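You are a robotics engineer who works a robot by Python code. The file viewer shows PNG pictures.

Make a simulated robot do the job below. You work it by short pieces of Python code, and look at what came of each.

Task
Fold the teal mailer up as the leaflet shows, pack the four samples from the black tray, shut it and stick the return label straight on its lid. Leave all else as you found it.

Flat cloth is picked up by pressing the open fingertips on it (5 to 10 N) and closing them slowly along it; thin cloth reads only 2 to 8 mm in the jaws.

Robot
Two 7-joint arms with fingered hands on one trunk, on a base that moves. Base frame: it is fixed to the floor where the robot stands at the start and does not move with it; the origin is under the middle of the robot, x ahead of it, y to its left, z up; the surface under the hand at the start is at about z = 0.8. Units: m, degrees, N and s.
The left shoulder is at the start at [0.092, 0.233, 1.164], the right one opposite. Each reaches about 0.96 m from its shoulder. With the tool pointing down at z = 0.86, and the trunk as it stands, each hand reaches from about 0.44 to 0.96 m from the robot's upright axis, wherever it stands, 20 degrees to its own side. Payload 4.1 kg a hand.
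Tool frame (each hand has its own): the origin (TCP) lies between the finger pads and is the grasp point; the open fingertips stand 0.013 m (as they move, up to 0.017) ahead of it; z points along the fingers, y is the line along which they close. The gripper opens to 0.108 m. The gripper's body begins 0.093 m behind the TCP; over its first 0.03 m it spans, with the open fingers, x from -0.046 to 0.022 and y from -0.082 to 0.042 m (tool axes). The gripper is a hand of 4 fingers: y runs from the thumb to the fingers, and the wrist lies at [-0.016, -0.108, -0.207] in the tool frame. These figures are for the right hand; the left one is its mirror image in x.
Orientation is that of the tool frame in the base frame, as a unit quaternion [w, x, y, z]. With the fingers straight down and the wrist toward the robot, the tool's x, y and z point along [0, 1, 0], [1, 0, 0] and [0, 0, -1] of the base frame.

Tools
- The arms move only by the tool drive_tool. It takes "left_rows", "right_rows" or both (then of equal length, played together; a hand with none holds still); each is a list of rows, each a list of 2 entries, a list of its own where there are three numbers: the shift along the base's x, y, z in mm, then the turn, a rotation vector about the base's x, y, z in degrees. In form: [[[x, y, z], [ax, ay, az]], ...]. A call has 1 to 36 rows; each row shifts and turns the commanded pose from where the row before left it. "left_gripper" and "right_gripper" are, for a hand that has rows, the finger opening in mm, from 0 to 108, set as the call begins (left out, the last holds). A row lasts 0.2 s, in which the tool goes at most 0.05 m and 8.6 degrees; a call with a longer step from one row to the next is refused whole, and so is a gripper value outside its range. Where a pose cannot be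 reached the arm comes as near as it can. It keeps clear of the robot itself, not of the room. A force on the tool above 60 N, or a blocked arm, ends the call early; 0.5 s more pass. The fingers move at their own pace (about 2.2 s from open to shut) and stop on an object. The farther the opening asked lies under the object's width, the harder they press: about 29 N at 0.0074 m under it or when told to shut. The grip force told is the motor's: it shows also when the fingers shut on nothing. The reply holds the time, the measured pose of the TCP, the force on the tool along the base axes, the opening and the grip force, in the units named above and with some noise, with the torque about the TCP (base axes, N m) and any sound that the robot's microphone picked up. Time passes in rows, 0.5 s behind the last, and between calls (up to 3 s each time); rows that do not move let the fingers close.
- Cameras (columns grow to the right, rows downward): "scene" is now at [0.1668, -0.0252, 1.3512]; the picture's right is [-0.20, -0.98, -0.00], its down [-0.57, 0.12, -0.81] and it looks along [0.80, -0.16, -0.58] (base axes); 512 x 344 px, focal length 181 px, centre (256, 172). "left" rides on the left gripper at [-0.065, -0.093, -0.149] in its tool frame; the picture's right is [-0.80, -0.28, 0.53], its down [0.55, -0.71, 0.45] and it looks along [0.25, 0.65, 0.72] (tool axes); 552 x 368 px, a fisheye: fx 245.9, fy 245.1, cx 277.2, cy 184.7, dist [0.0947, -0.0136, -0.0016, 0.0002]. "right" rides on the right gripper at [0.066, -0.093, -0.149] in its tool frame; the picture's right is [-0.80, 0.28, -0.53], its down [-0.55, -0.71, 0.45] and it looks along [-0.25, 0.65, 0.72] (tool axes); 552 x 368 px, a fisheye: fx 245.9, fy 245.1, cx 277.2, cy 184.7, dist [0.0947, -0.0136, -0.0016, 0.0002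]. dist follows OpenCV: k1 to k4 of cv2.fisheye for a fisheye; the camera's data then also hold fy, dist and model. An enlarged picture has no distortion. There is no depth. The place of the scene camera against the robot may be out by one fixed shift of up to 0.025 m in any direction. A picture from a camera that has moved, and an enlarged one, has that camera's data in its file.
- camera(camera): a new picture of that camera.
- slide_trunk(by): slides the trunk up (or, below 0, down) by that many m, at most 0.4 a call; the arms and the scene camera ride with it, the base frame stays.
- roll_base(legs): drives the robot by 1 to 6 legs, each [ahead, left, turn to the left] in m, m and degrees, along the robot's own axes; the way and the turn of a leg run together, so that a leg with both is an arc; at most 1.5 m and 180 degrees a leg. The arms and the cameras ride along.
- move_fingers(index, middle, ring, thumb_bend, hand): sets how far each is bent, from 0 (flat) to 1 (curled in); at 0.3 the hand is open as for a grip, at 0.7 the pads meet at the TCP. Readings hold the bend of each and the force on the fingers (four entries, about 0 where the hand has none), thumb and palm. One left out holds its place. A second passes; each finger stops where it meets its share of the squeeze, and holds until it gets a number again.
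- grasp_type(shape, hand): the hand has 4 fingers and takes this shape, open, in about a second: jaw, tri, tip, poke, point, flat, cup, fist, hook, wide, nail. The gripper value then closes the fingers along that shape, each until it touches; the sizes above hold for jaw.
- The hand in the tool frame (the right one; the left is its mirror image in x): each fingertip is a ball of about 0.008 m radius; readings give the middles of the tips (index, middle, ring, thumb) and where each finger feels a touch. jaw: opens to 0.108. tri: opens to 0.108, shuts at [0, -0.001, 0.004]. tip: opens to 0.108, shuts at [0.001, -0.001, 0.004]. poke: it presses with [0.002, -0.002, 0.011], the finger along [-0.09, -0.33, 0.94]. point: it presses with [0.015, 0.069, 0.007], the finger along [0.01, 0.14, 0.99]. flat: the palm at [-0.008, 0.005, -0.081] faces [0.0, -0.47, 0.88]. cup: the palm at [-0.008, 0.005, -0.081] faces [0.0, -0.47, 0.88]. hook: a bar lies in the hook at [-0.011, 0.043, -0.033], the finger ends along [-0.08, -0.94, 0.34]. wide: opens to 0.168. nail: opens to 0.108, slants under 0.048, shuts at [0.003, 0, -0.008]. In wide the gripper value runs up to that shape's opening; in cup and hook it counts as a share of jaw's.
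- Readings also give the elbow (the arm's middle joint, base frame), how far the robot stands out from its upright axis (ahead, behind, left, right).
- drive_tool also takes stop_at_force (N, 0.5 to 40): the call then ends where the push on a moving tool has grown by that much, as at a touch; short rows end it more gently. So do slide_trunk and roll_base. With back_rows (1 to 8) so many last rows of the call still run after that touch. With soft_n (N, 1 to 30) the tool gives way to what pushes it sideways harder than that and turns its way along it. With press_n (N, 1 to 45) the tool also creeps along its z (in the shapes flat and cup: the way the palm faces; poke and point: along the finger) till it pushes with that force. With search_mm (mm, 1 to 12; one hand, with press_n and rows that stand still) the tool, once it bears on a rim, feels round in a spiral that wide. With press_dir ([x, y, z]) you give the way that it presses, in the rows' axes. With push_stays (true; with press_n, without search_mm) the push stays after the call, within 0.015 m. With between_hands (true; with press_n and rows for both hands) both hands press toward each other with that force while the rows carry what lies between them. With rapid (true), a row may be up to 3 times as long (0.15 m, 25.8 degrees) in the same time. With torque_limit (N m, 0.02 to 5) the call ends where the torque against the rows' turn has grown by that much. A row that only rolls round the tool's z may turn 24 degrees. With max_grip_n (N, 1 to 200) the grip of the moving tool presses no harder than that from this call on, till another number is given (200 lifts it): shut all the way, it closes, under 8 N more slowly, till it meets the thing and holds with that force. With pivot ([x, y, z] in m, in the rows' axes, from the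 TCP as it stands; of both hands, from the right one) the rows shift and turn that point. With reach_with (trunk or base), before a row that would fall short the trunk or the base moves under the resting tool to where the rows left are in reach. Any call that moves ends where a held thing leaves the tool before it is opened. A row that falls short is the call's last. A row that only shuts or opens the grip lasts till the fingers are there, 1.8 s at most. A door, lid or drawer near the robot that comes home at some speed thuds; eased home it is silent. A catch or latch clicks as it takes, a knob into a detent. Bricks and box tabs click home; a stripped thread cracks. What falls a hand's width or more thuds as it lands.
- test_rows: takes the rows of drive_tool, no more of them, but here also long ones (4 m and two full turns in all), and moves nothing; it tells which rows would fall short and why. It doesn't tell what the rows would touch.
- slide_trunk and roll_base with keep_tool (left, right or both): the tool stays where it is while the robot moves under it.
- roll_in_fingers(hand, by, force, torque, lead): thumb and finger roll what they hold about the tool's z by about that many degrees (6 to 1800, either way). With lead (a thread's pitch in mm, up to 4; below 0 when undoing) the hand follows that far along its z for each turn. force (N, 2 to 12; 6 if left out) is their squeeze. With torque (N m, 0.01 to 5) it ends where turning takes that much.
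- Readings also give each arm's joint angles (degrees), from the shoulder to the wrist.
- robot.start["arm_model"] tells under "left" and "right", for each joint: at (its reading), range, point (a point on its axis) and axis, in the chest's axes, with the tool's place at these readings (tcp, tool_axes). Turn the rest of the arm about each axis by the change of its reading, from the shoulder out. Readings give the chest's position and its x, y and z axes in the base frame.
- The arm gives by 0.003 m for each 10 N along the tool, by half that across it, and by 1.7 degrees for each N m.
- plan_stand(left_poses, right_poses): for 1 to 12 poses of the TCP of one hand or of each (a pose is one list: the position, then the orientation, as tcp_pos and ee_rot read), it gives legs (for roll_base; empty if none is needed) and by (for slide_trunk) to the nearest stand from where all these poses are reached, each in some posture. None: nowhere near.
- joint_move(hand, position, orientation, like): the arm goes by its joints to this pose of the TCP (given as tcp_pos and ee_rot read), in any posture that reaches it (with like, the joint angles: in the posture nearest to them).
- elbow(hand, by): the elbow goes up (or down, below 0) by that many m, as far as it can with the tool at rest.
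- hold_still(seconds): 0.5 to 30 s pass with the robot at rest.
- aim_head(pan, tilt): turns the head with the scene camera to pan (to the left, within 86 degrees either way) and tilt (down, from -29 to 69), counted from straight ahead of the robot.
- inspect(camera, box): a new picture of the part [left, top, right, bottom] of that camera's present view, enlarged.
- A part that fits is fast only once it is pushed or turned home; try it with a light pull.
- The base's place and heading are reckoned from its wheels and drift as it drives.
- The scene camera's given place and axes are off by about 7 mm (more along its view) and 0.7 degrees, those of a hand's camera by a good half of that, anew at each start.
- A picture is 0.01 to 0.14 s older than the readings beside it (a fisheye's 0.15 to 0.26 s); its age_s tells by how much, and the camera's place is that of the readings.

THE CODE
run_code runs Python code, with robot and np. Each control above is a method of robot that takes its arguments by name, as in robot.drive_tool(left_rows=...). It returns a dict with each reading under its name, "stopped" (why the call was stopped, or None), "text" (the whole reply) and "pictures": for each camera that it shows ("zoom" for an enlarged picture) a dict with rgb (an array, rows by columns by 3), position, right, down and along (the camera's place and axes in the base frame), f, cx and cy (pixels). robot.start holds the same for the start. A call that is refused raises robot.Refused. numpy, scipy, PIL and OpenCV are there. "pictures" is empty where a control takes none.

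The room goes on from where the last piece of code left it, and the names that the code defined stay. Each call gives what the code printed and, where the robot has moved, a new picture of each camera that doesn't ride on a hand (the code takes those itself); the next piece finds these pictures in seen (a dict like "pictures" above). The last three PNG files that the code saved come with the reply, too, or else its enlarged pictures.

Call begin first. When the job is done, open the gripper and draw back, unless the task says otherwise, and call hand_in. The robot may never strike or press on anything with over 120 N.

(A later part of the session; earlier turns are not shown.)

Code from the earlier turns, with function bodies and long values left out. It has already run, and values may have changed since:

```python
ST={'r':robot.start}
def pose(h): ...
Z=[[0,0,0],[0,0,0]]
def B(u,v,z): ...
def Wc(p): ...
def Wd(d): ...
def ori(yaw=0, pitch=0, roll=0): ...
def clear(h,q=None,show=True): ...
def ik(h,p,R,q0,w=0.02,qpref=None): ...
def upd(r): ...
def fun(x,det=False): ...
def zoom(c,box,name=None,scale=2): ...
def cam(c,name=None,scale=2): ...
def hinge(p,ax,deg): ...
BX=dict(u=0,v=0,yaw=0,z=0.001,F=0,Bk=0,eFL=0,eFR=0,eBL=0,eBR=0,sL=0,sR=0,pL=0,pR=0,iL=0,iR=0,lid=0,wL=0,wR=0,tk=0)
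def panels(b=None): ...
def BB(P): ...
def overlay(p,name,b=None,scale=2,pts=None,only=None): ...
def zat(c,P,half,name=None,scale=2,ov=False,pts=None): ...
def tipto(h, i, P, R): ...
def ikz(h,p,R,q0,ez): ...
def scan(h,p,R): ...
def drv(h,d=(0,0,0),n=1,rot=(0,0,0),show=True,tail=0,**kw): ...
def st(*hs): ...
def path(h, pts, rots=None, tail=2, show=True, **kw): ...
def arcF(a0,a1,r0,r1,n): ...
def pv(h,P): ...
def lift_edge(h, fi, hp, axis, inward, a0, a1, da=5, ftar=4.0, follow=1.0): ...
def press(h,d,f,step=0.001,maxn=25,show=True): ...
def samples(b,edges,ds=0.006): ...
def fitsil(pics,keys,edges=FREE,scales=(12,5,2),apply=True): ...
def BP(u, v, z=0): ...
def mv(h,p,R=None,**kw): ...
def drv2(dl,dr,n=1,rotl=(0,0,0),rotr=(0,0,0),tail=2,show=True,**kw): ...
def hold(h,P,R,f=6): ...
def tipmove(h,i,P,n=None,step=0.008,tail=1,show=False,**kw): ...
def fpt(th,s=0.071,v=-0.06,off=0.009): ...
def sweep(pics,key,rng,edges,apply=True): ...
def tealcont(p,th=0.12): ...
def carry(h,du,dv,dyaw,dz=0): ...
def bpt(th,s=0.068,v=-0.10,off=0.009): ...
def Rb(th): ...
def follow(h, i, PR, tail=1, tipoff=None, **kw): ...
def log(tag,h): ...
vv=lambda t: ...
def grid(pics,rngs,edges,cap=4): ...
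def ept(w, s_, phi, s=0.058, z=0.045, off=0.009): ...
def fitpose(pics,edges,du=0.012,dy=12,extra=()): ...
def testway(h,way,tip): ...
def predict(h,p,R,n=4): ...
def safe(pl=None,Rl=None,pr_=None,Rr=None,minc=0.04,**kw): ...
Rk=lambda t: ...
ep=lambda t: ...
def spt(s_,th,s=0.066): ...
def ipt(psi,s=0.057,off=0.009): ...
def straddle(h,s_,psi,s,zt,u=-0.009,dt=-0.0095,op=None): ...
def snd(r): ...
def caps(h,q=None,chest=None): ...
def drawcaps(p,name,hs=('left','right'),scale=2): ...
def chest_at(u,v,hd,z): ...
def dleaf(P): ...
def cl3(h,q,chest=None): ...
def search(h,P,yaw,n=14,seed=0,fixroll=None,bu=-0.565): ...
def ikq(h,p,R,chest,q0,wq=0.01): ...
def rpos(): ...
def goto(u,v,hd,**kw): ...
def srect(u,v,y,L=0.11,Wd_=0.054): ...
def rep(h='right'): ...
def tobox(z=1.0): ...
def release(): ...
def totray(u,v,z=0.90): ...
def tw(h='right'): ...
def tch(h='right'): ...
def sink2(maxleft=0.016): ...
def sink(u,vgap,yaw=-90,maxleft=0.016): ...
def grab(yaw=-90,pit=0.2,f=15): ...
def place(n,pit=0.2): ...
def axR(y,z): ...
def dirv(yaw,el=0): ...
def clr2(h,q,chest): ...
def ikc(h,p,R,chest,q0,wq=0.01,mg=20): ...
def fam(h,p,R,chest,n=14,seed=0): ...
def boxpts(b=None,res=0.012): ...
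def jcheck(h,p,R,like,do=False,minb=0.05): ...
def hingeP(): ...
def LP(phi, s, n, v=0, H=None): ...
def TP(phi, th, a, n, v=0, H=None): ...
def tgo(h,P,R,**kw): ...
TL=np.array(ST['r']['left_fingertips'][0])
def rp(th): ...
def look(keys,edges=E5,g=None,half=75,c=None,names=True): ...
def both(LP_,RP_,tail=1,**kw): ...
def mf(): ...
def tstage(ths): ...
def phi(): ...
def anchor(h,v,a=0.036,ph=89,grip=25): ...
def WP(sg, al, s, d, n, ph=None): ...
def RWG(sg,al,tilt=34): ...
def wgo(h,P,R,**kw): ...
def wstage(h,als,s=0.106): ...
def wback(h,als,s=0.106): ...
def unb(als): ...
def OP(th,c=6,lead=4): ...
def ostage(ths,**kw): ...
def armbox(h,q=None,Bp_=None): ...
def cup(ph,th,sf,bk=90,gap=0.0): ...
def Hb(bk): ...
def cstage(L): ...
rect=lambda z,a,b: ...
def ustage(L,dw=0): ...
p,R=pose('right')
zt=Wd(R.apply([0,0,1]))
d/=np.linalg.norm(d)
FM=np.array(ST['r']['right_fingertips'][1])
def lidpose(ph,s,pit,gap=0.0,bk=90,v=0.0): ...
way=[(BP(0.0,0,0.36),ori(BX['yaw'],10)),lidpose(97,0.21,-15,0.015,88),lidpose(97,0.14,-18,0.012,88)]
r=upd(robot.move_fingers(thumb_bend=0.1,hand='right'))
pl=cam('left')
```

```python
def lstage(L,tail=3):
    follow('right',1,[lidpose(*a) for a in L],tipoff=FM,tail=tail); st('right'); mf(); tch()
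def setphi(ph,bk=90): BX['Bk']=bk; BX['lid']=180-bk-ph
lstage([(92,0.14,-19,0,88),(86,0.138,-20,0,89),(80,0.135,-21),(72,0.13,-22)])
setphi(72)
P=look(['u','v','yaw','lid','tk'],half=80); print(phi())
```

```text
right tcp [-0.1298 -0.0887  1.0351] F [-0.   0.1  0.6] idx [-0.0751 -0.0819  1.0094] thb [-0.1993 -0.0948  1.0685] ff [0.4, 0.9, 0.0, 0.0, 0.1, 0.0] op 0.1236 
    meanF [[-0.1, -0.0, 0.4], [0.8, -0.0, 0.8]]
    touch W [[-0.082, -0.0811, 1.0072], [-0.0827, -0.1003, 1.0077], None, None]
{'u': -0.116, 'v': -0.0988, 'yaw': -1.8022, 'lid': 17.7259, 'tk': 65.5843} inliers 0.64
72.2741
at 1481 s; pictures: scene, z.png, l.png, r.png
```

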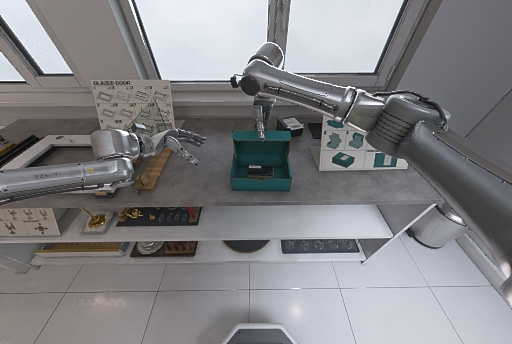

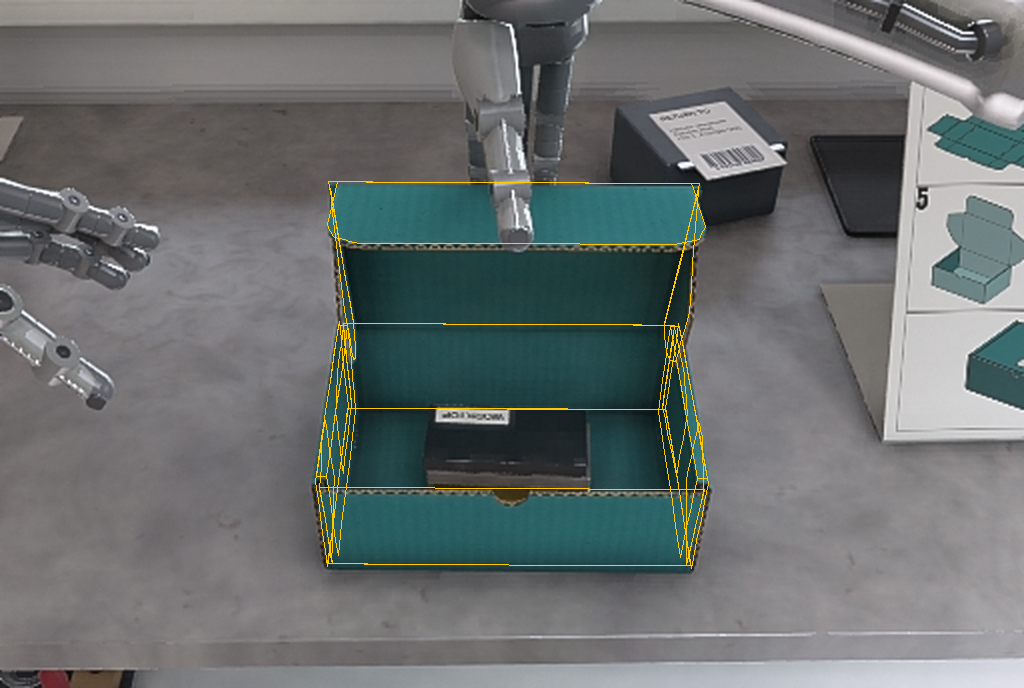

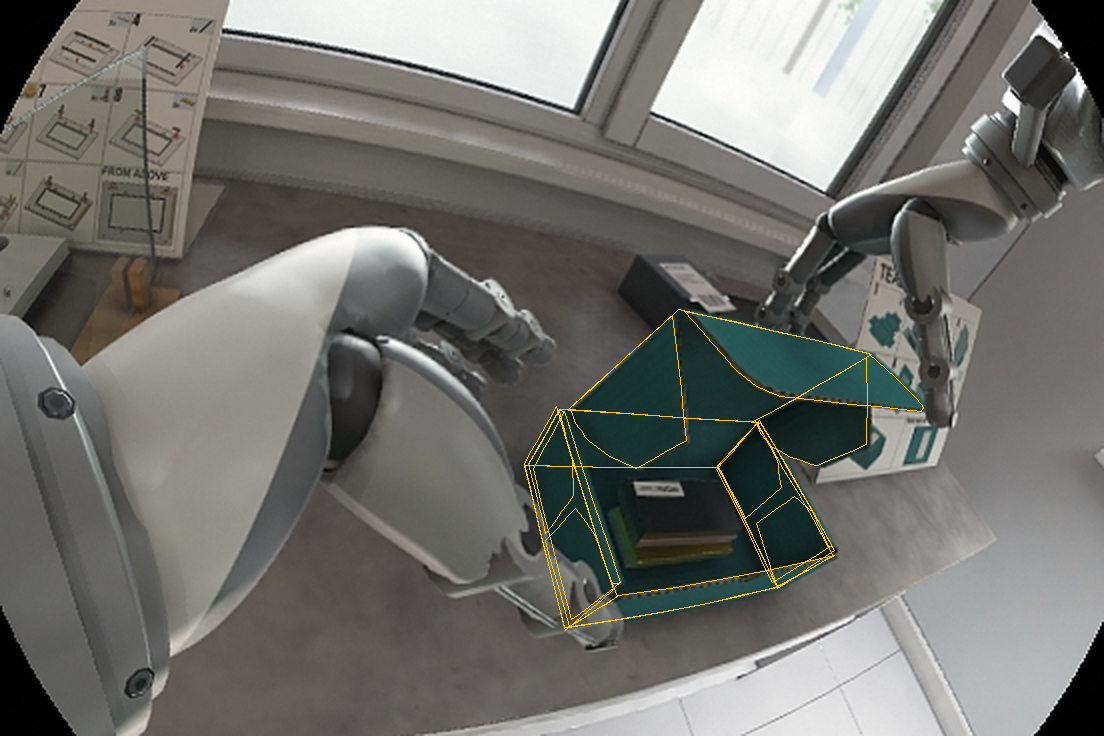

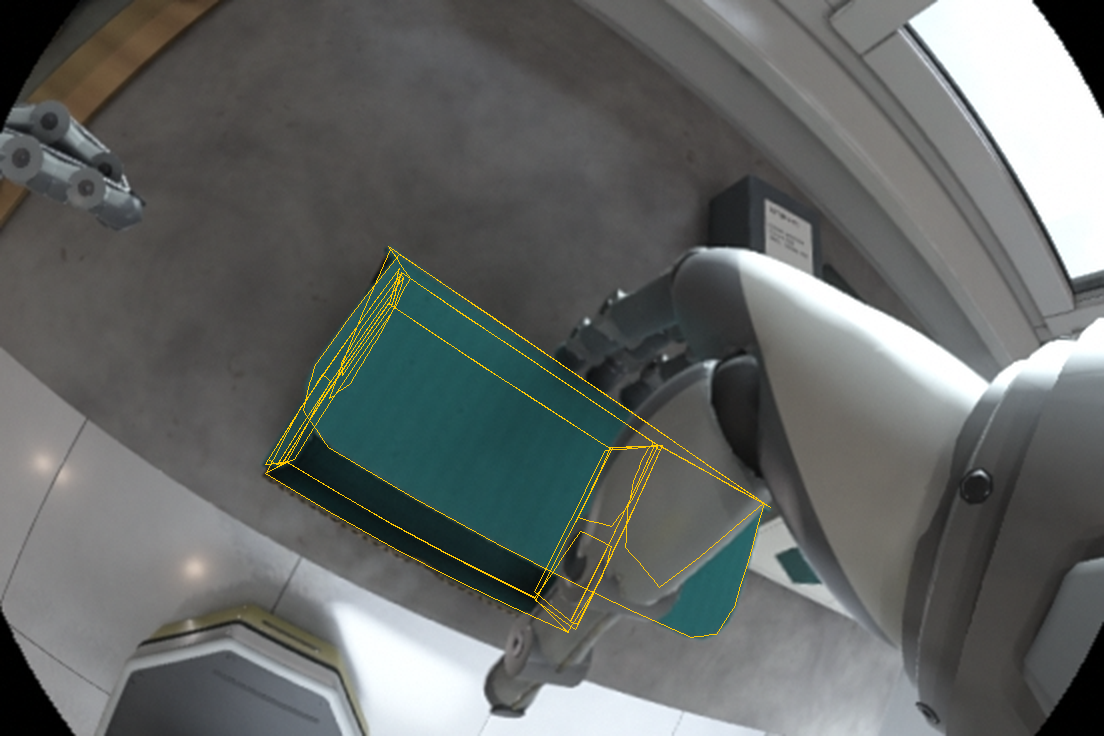

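```python
BX.update(u=-0.120); setphi(72,88)
ref=P[1]['rgb'].copy()
lstage([(66,0.126,-23,0,89),(61,0.121,-24,0,89),(56,0.116,-24,0,89)])
setphi(56,88)
P=look(['Bk','lid','tk'],half=80); print(phi())
```

```text
right tcp [-0.1508 -0.0869  1.0116] F [0.8 0.6 1.8] idx [-0.0973 -0.0792  0.9838] thb [-0.2188 -0.0941  1.0478] ff [1.1, 1.2, 0.0, 0.0, 0.0, 0.0] op 0.1237 
    meanF [[-0.3, 0.3, 0.1], [1.2, -0.1, 2.6]]
    touch W [[-0.1023, -0.0794, 0.9802], [-0.1033, -0.0981, 0.9805], None, None]
{'Bk': 89.3526, 'lid': 32.1012, 'tk': 67.6705} inliers 0.53
58.546200000000006
at 1482 s; pictures: scene, z.png, l.png, r.png
```

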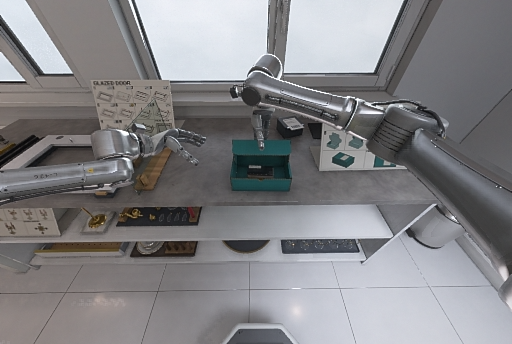

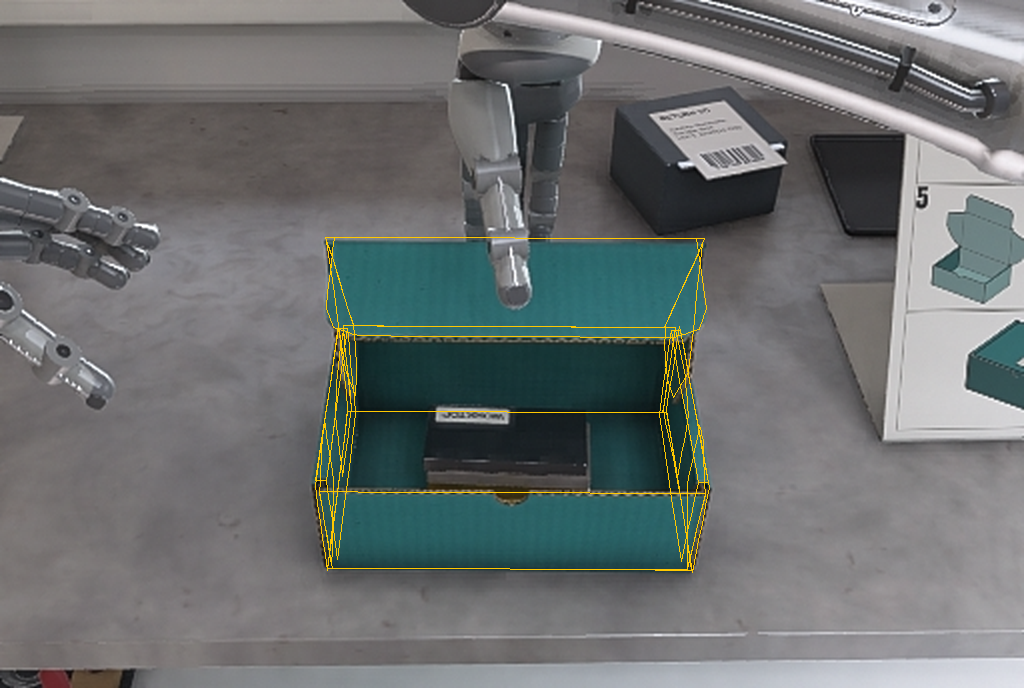

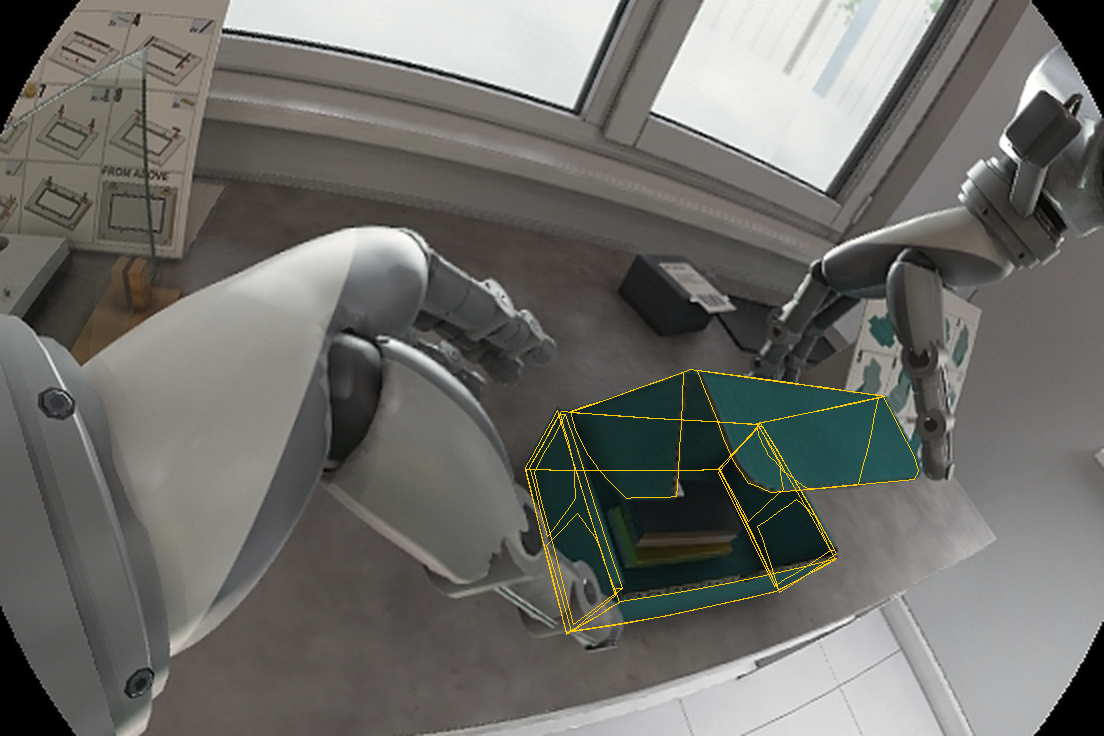

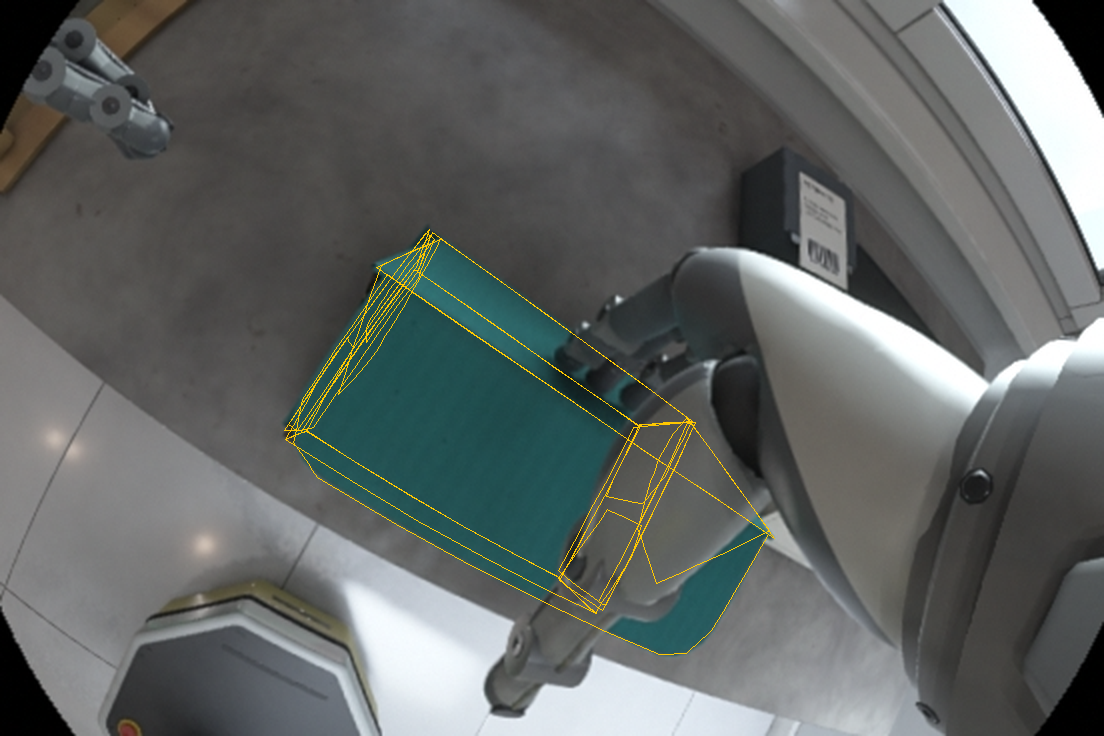

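```python
zat('scene',BP(0.03,-0.113,0.09),22,'a.png'); zat('scene',BP(0.03,0.113,0.09),22,'b.png'); zat('left',BP(0.03,0.113,0.09),60,'c.png');
```

```text
at 1482 s; pictures: a.png, b.png, c.png
```

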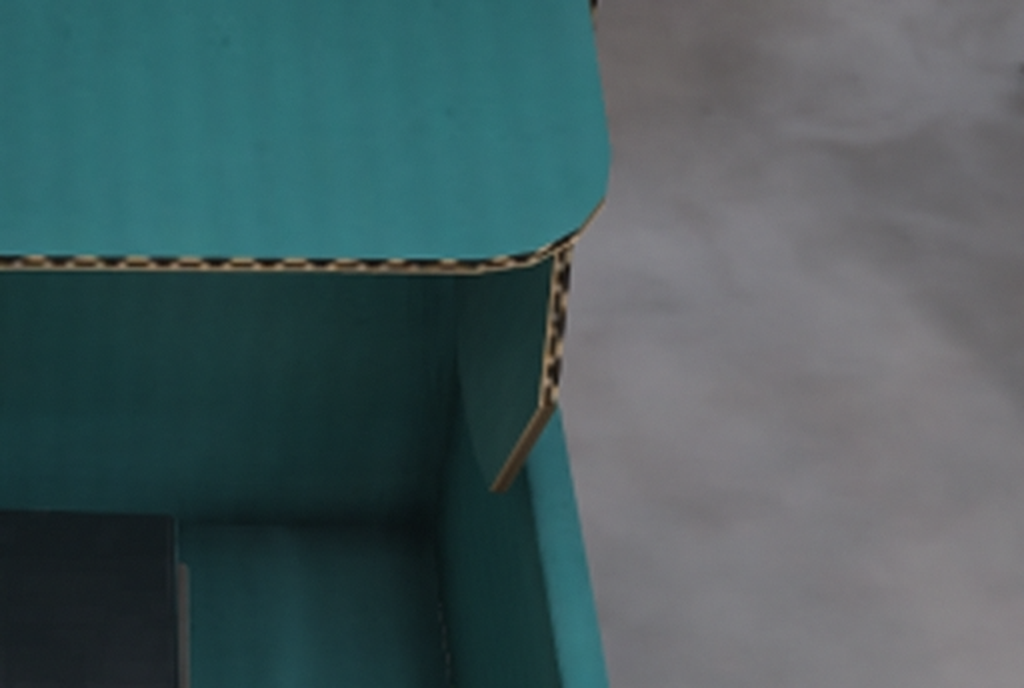

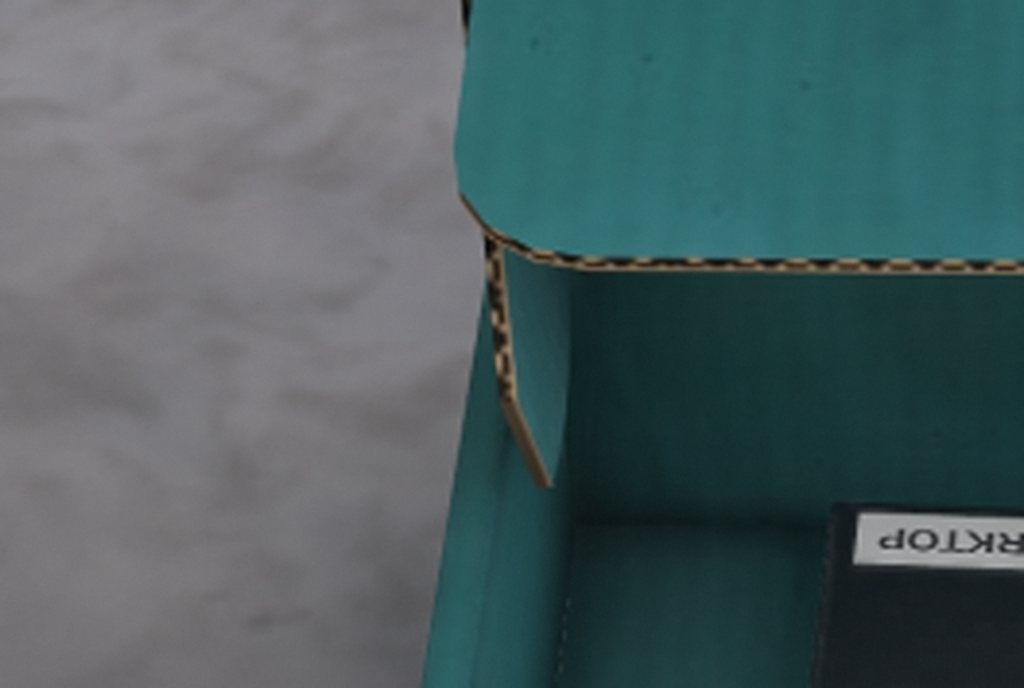

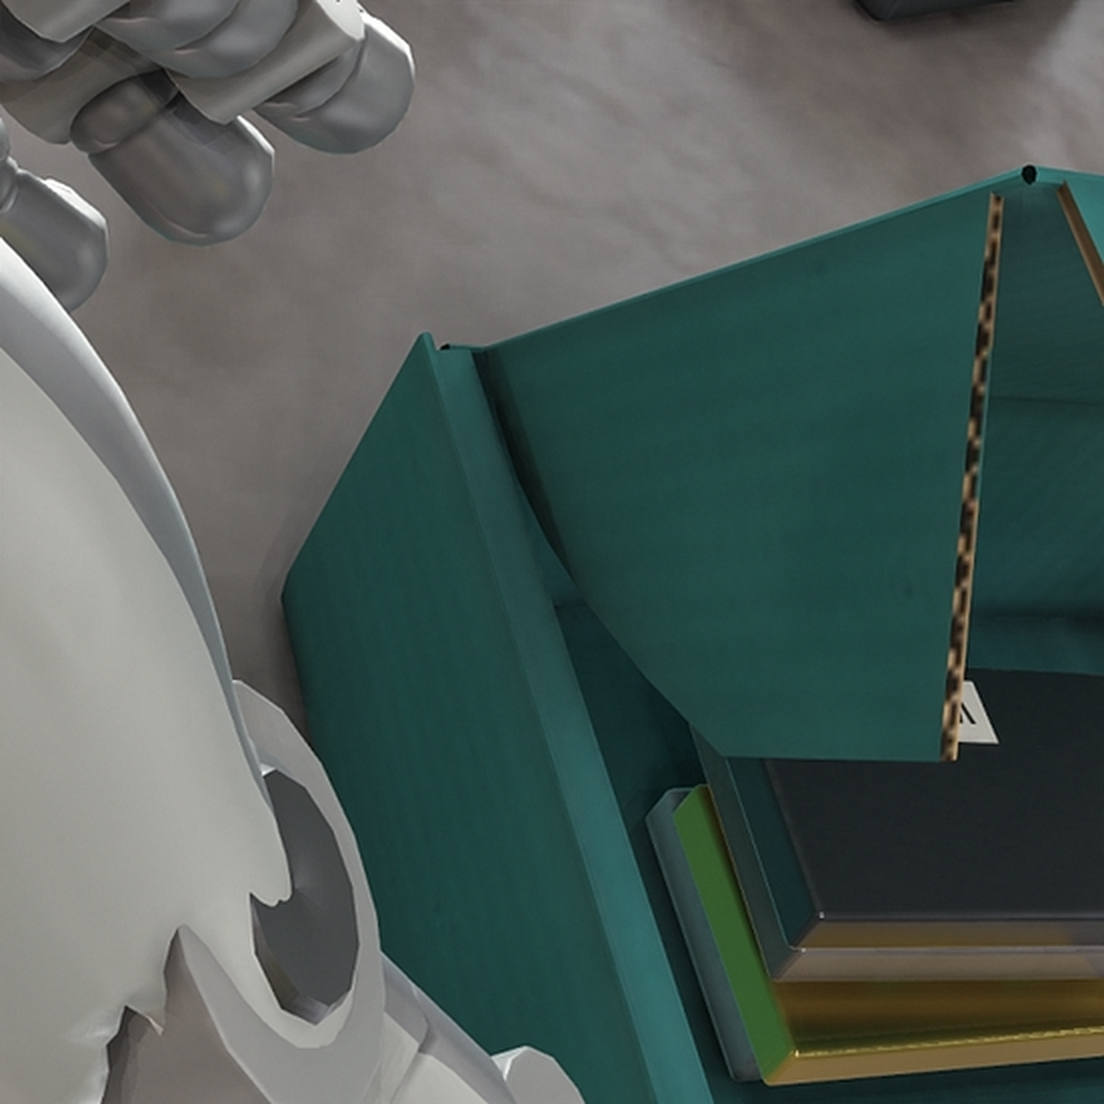

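```python
lstage([(51,0.111,-24,0,89.5),(46,0.106,-24,0,89.5)])
ff=sum(ST['r']['right_finger forces'])
setphi(48,89.4); P=look(['u','lid','tk'],half=80,names=False); print(phi())
if ff<4.5 and abs(BX['u']+0.12)<0.005:
    BX['u']=-0.120
    lstage([(41,0.101,-24,0,89.5),(35,0.096,-24,0,89.5)])
    setphi(37,89.4)
P=look(['u','lid','tk'],half=80); print(phi())
```

```text
right tcp [-0.162  -0.0889  0.9938] F [ 1.3 -0.2  2.1] idx [-0.1084 -0.0818  0.9662] thb [-0.2303 -0.0955  1.0297] ff [0.8, 1.5, 0.0, 0.0, 0.0, 0.0] op 0.1235 
    meanF [[0.2, -0.2, 0.1], [0.9, -0.3, 2.4]]
    touch W [[-0.1136, -0.0822, 0.9621], [-0.1111, -0.098, 0.9582], None, None]
{'u': -0.1206, 'lid': 43.3711, 'tk': 66.9814} inliers 0.48
47.228899999999996
right tcp [-0.171  -0.0862  0.972 ] F [1.5 0.4 2.6] idx [-0.1174 -0.0787  0.9445] thb [-0.2393 -0.0932  1.0078] ff [0.0, 2.5, 0.0, 0.1, 0.1, 0.0] op 0.1232 
    meanF [[0.2, 0.1, -0.1], [0.6, -0.6, 2.6]]
    touch W [None, [-0.1213, -0.0989, 0.9344], None, None]
{'u': -0.1211, 'lid': 55.7668, 'tk': 67.004} inliers 0.36
34.83319999999999
at 1485 s; pictures: scene, z.png, l.png, r.png
```

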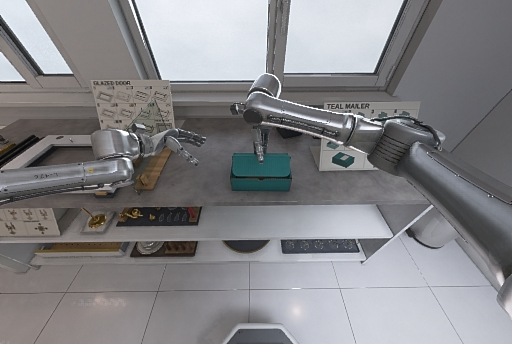

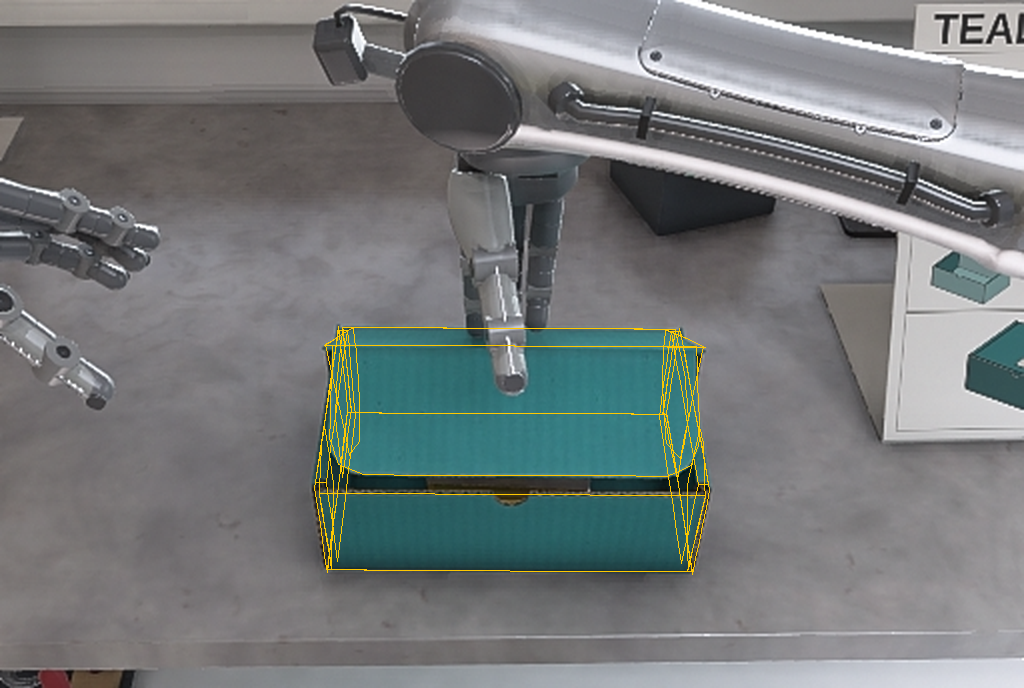

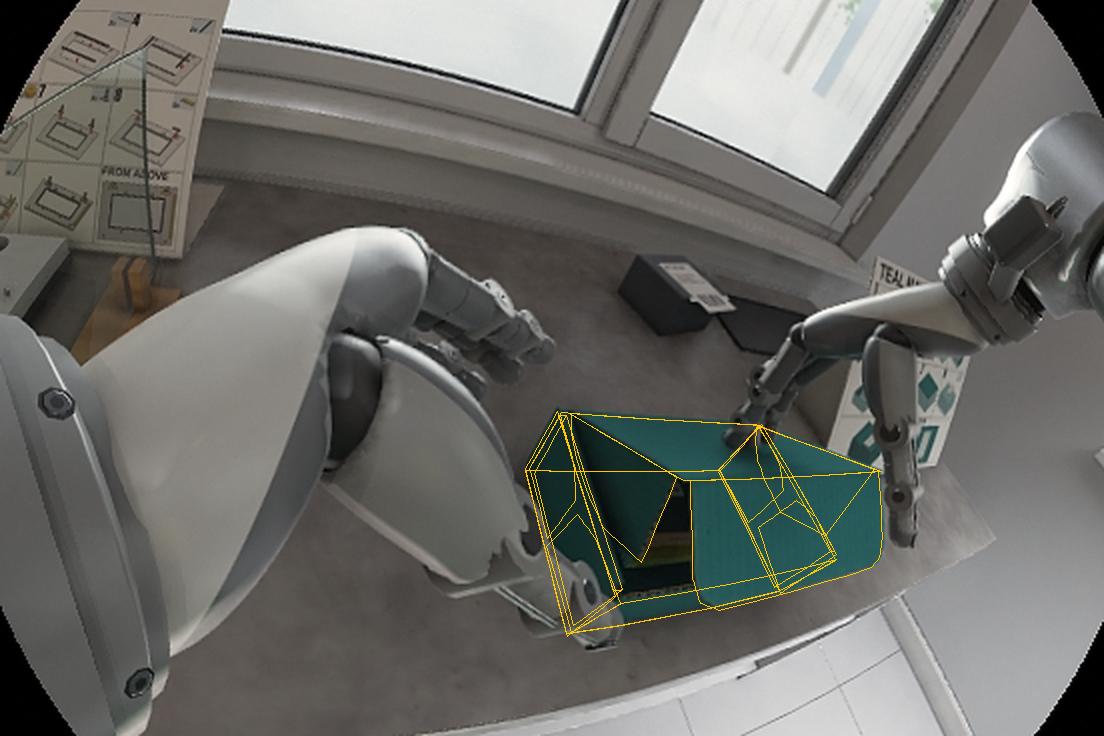

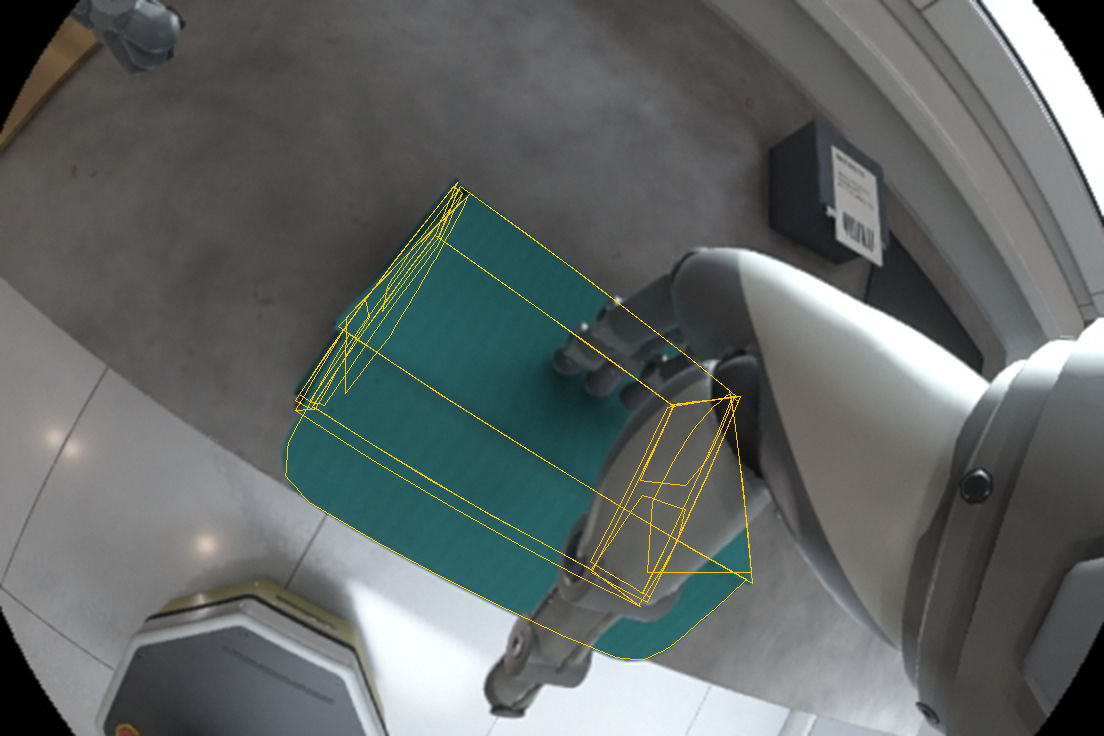

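```python
r=upd(robot.grasp_type(shape='point',hand='left')); print(r['left_fingertips'],TL); st()
TLi=np.array(r['left_fingertips'][0])
RL=ori(-45,48)
def tkp(ph,th,a,gap=0.0,v=0.018,bk=89.4): return TP(ph,th,a,-0.0095-gap,v,Hb(bk))
wayL=[(np.array([-0.27,0.05,1.0]),RL),(tkp(35,67,0.052,0.015),RL),(tkp(35,85,0.054),RL),(tkp(35,105,0.056),RL),(tkp(26,104,0.05),RL)]
testway('left',wayL,TLi)
q=np.array(r['left_joint angles'])
for P_,R_ in wayL:
    p=BB(P_)-R_.apply(TLi); q,e=ik('left',p,R_,q); print(P_.round(3),q.round(0),round(e,1),armbox('left',q),round(clear('left',q,False),3))
```

```text
[[-0.0156, 0.0716, -0.0028], [0.0107, -0.0092, -0.0537], [0.0284, -0.0117, -0.0616], [-0.0108, 0.0368, -0.0298]] [-0.0158  0.0671  0.0004]
left tcp [-0.1839  0.1164  1.0147] F [-0.   0.1  0.4] idx [-0.1122  0.1123  1.0291] thb [-0.1477  0.1362  1.0403] ff [0.1, 0.0, 0.0, 0.0, 0.0, 0.0] op 0.0 
right tcp [-0.1711 -0.0863  0.9719] F [ 1.2 -0.1  1.7] idx [-0.1175 -0.0788  0.9444] thb [-0.2394 -0.0933  1.0077] ff [0.0, 2.1, 0.0, 0.1, 0.0, 0.1] op 0.1232 
9 every row is in reach
[-0.27  0.05  1.  ] [  3.  55. -34. 118. -14.   0.  59.] 0.0 ({'fore': 0.502, 'fore2': 0.291, 'wrist': 0.227, 'cam': 0.267}, np.float64(0.884)) 0.198
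[-0.224 -0.078  0.961] [ 15.  38. -46. 109. -18.  -9.  55.] 0.0 ({'fore': 0.378, 'fore2': 0.181, 'wrist': 0.099, 'cam': 0.166}, np.float64(0.845)) 0.256
[-0.209 -0.078  0.933] [ 15.  34. -44. 102. -18.  -5.  53.] 0.0 ({'fore': 0.37, 'fore2': 0.173, 'wrist': 0.084, 'cam': 0.152}, np.float64(0.822)) 0.247
[-0.195 -0.078  0.919] [ 16.  33. -44.  98. -18.  -2.  52.] 0.0 ({'fore': 0.361, 'fore2': 0.165, 'wrist': 0.074, 'cam': 0.141}, np.float64(0.808)) 0.238
[-0.198 -0.078  0.901] [ 14.  31. -43.  96. -18.   0.  50.] 0.0 ({'fore': 0.365, 'fore2': 0.173, 'wrist': 0.08, 'cam': 0.148}, np.float64(0.792)) 0.24
at 1486 s; pictures: scene
```

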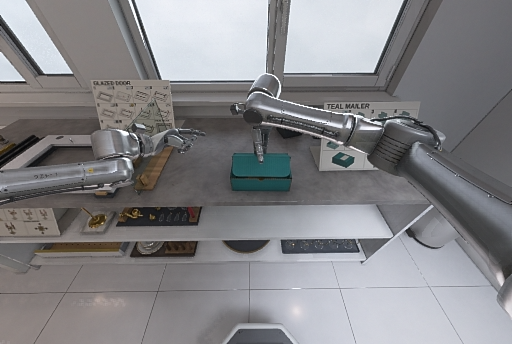

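```python
RL=ori(-45,43)
follow('left',0,[(np.array([-0.27,0.05,1.0]),RL)],tail=1); st(); rep('left'); print(ST['r']['left_fingertips'][0])
follow('left',0,[(tkp(35,67,0.052,0.015),RL)],tail=3); st(); rep('left'); mf(); tch('left'); tch()
P=look(['u','lid','tk'],half=80); print(phi())
```

```text
left tcp [-0.2942  0.0976  0.9489] F [ 0.9 -1.   0. ] idx [-0.2695  0.0518  0.9945] thb [-0.2979  0.0854  0.9938] ff [0.0, 0.1, 0.0, 0.0, 0.0, 0.0] op 0.0 
right tcp [-0.171  -0.0863  0.9717] F [ 0.4 -0.5  2.4] idx [-0.1174 -0.0788  0.9442] thb [-0.2393 -0.0933  1.0075] ff [0.0, 1.7, 0.0, 0.1, 0.0, 0.0] op 0.1232 
  q [8.0, 63.0, -38.7, 120.2, -24.9, -3.3, 76.9] elbow [-0.695  0.483  1.042] chest z 1.2251 {'upper': 0.897, 'fore': 0.911, 'fore2': 0.703, 'wrist': 0.644, 'cam': 0.659, 'hand': 0.53}
   clear left {'glass': (0.198, 'wrist')}
[-0.015, 0.0675, 0.0002]
left tcp [-0.2483 -0.0318  0.9164] F [ 0.3  0.9 -0.2] idx [-0.2241 -0.0775  0.9622] thb [-0.2524 -0.0439  0.9613] ff [0.0, 0.0, 0.0, 0.1, 0.1, 0.1] op 0.0 
right tcp [-0.1712 -0.0863  0.9717] F [0.5 0.2 1. ] idx [-0.1177 -0.0788  0.9439] thb [-0.2393 -0.0934  1.0078] ff [0.0, 1.6, 0.1, 0.1, 0.1, 0.0] op 0.1232 
  q [23.8, 47.0, -54.6, 112.6, -24.9, -16.6, 72.2] elbow [-0.598  0.403  0.983] chest z 1.2248 {'upper': 0.867, 'fore': 0.774, 'fore2': 0.565, 'wrist': 0.507, 'cam': 0.525, 'hand': 0.392}
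   clear left {}
    meanF [[-0.1, -0.1, -0.1], [0.6, 0.0, 1.4]]
    touch W [None, None, None, None]
    touch W [None, [-0.1204, -0.0992, 0.9346], None, None]
{'u': -0.122, 'lid': 56.2054, 'tk': 68.7272} inliers 0.39
34.3946
at 1493 s; pictures: scene, z.png, l.png, r.png
```

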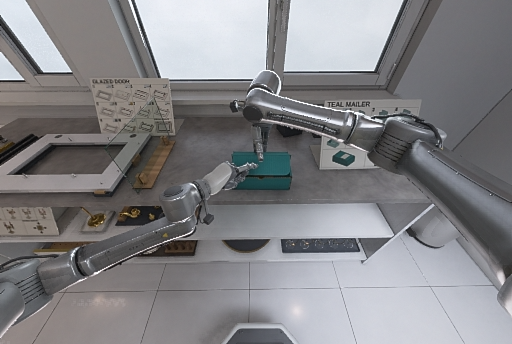

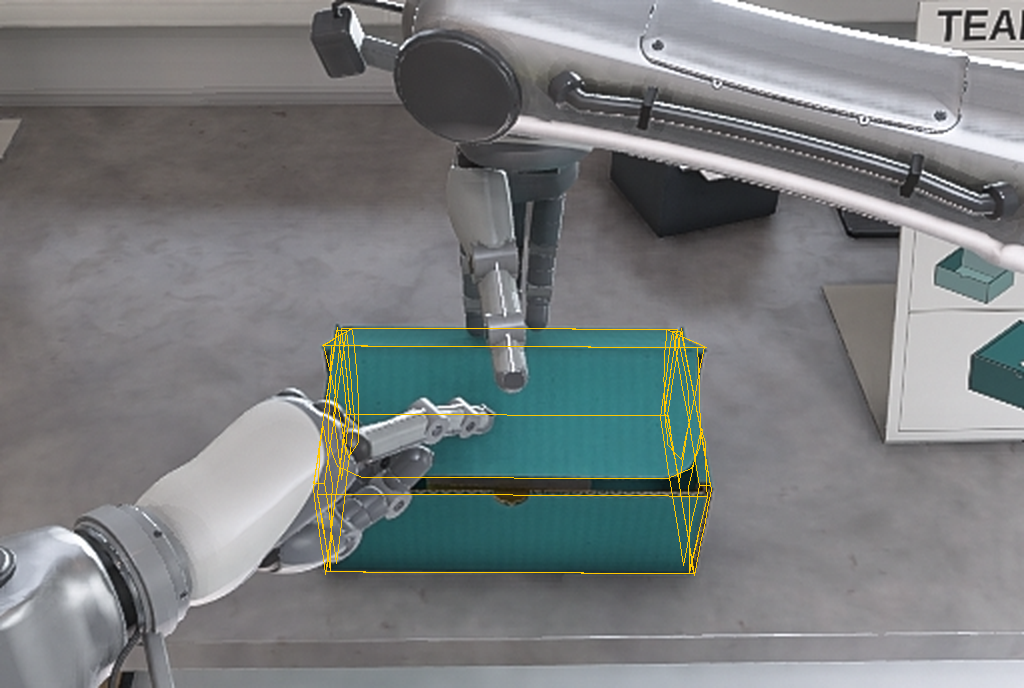

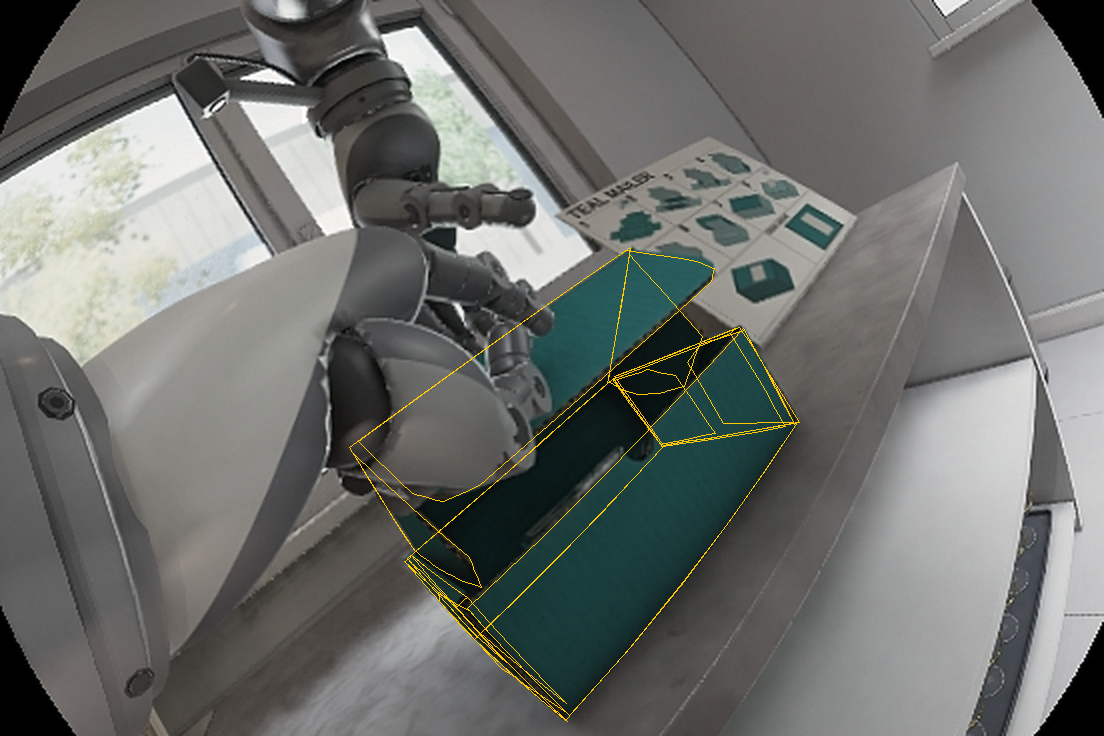

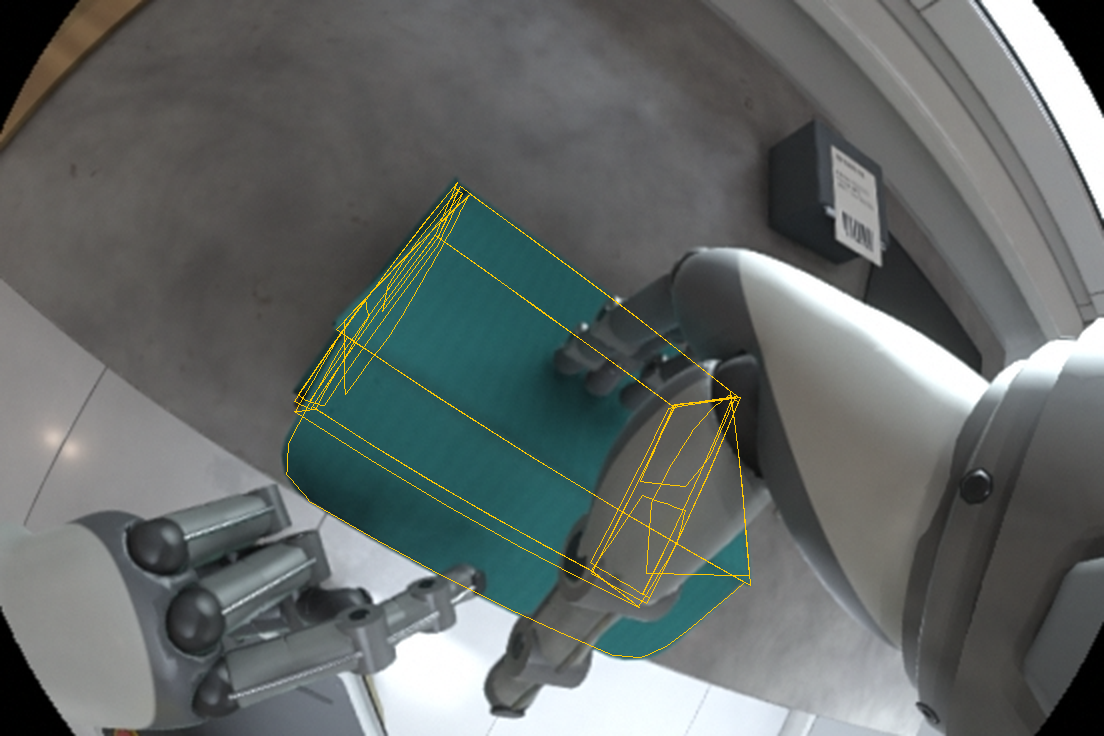

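```python
BX['u']=-0.121
RL=ori(-25,45)
follow('left',0,[(tkp(35,67,0.052,0.015,v=0.028),RL)],tail=1); st('left'); rep('left')
def tstage(L,v=0.024):
    follow('left',0,[(tkp(*a,v=v),RL) for a in L],tail=3); st(); mf(); tch('left'); tch()
tstage([(35,72,0.052),(35,80,0.053),(35,88,0.054)])
BX['tk']=87
P=look(['u','lid','tk'],half=80); print(phi())
```

```text
left tcp [-0.2612 -0.0343  0.9127] F [ 0.1 -1.1  0.5] idx [-0.2244 -0.0679  0.9606] thb [-0.2625 -0.0461  0.9579] ff [0.0, 0.0, 0.0, 0.0, 0.0, 0.0] op 0.0 
  q [14.5, 34.4, -51.2, 117.0, -37.5, -39.4, 70.5] elbow [-0.648  0.343  0.912] chest z 1.2248 {'upper': 0.847, 'fore': 0.743, 'fore2': 0.544, 'wrist': 0.498, 'cam': 0.498, 'hand': 0.395}
   clear left {}
left tcp [-0.2432 -0.0375  0.8833] F [-2.6  0.2  1. ] idx [-0.2068 -0.0704  0.9309] thb [-0.2442 -0.0495  0.9284] ff [1.1, 0.0, 0.0, 0.1, 0.1, 0.0] op 0.1038 
right tcp [-0.171  -0.0853  0.9722] F [-0.5 -0.2  0.9] idx [-0.1175 -0.0778  0.9444] thb [-0.2391 -0.0923  1.0083] ff [0.0, 0.0, 0.1, 0.1, 0.0, 0.1] op 0.1232 
    meanF [[-0.5, -0.5, 1.2], [-0.0, 0.4, -0.0]]
    touch W [[-0.1966, -0.0711, 0.9304], None, None, None]
    touch W [None, None, None, None]
{'u': -0.1207, 'lid': 57.6284, 'tk': 84.2997} inliers 0.39
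32.971599999999995
at 1497 s; pictures: scene, z.png, l.png, r.png
```

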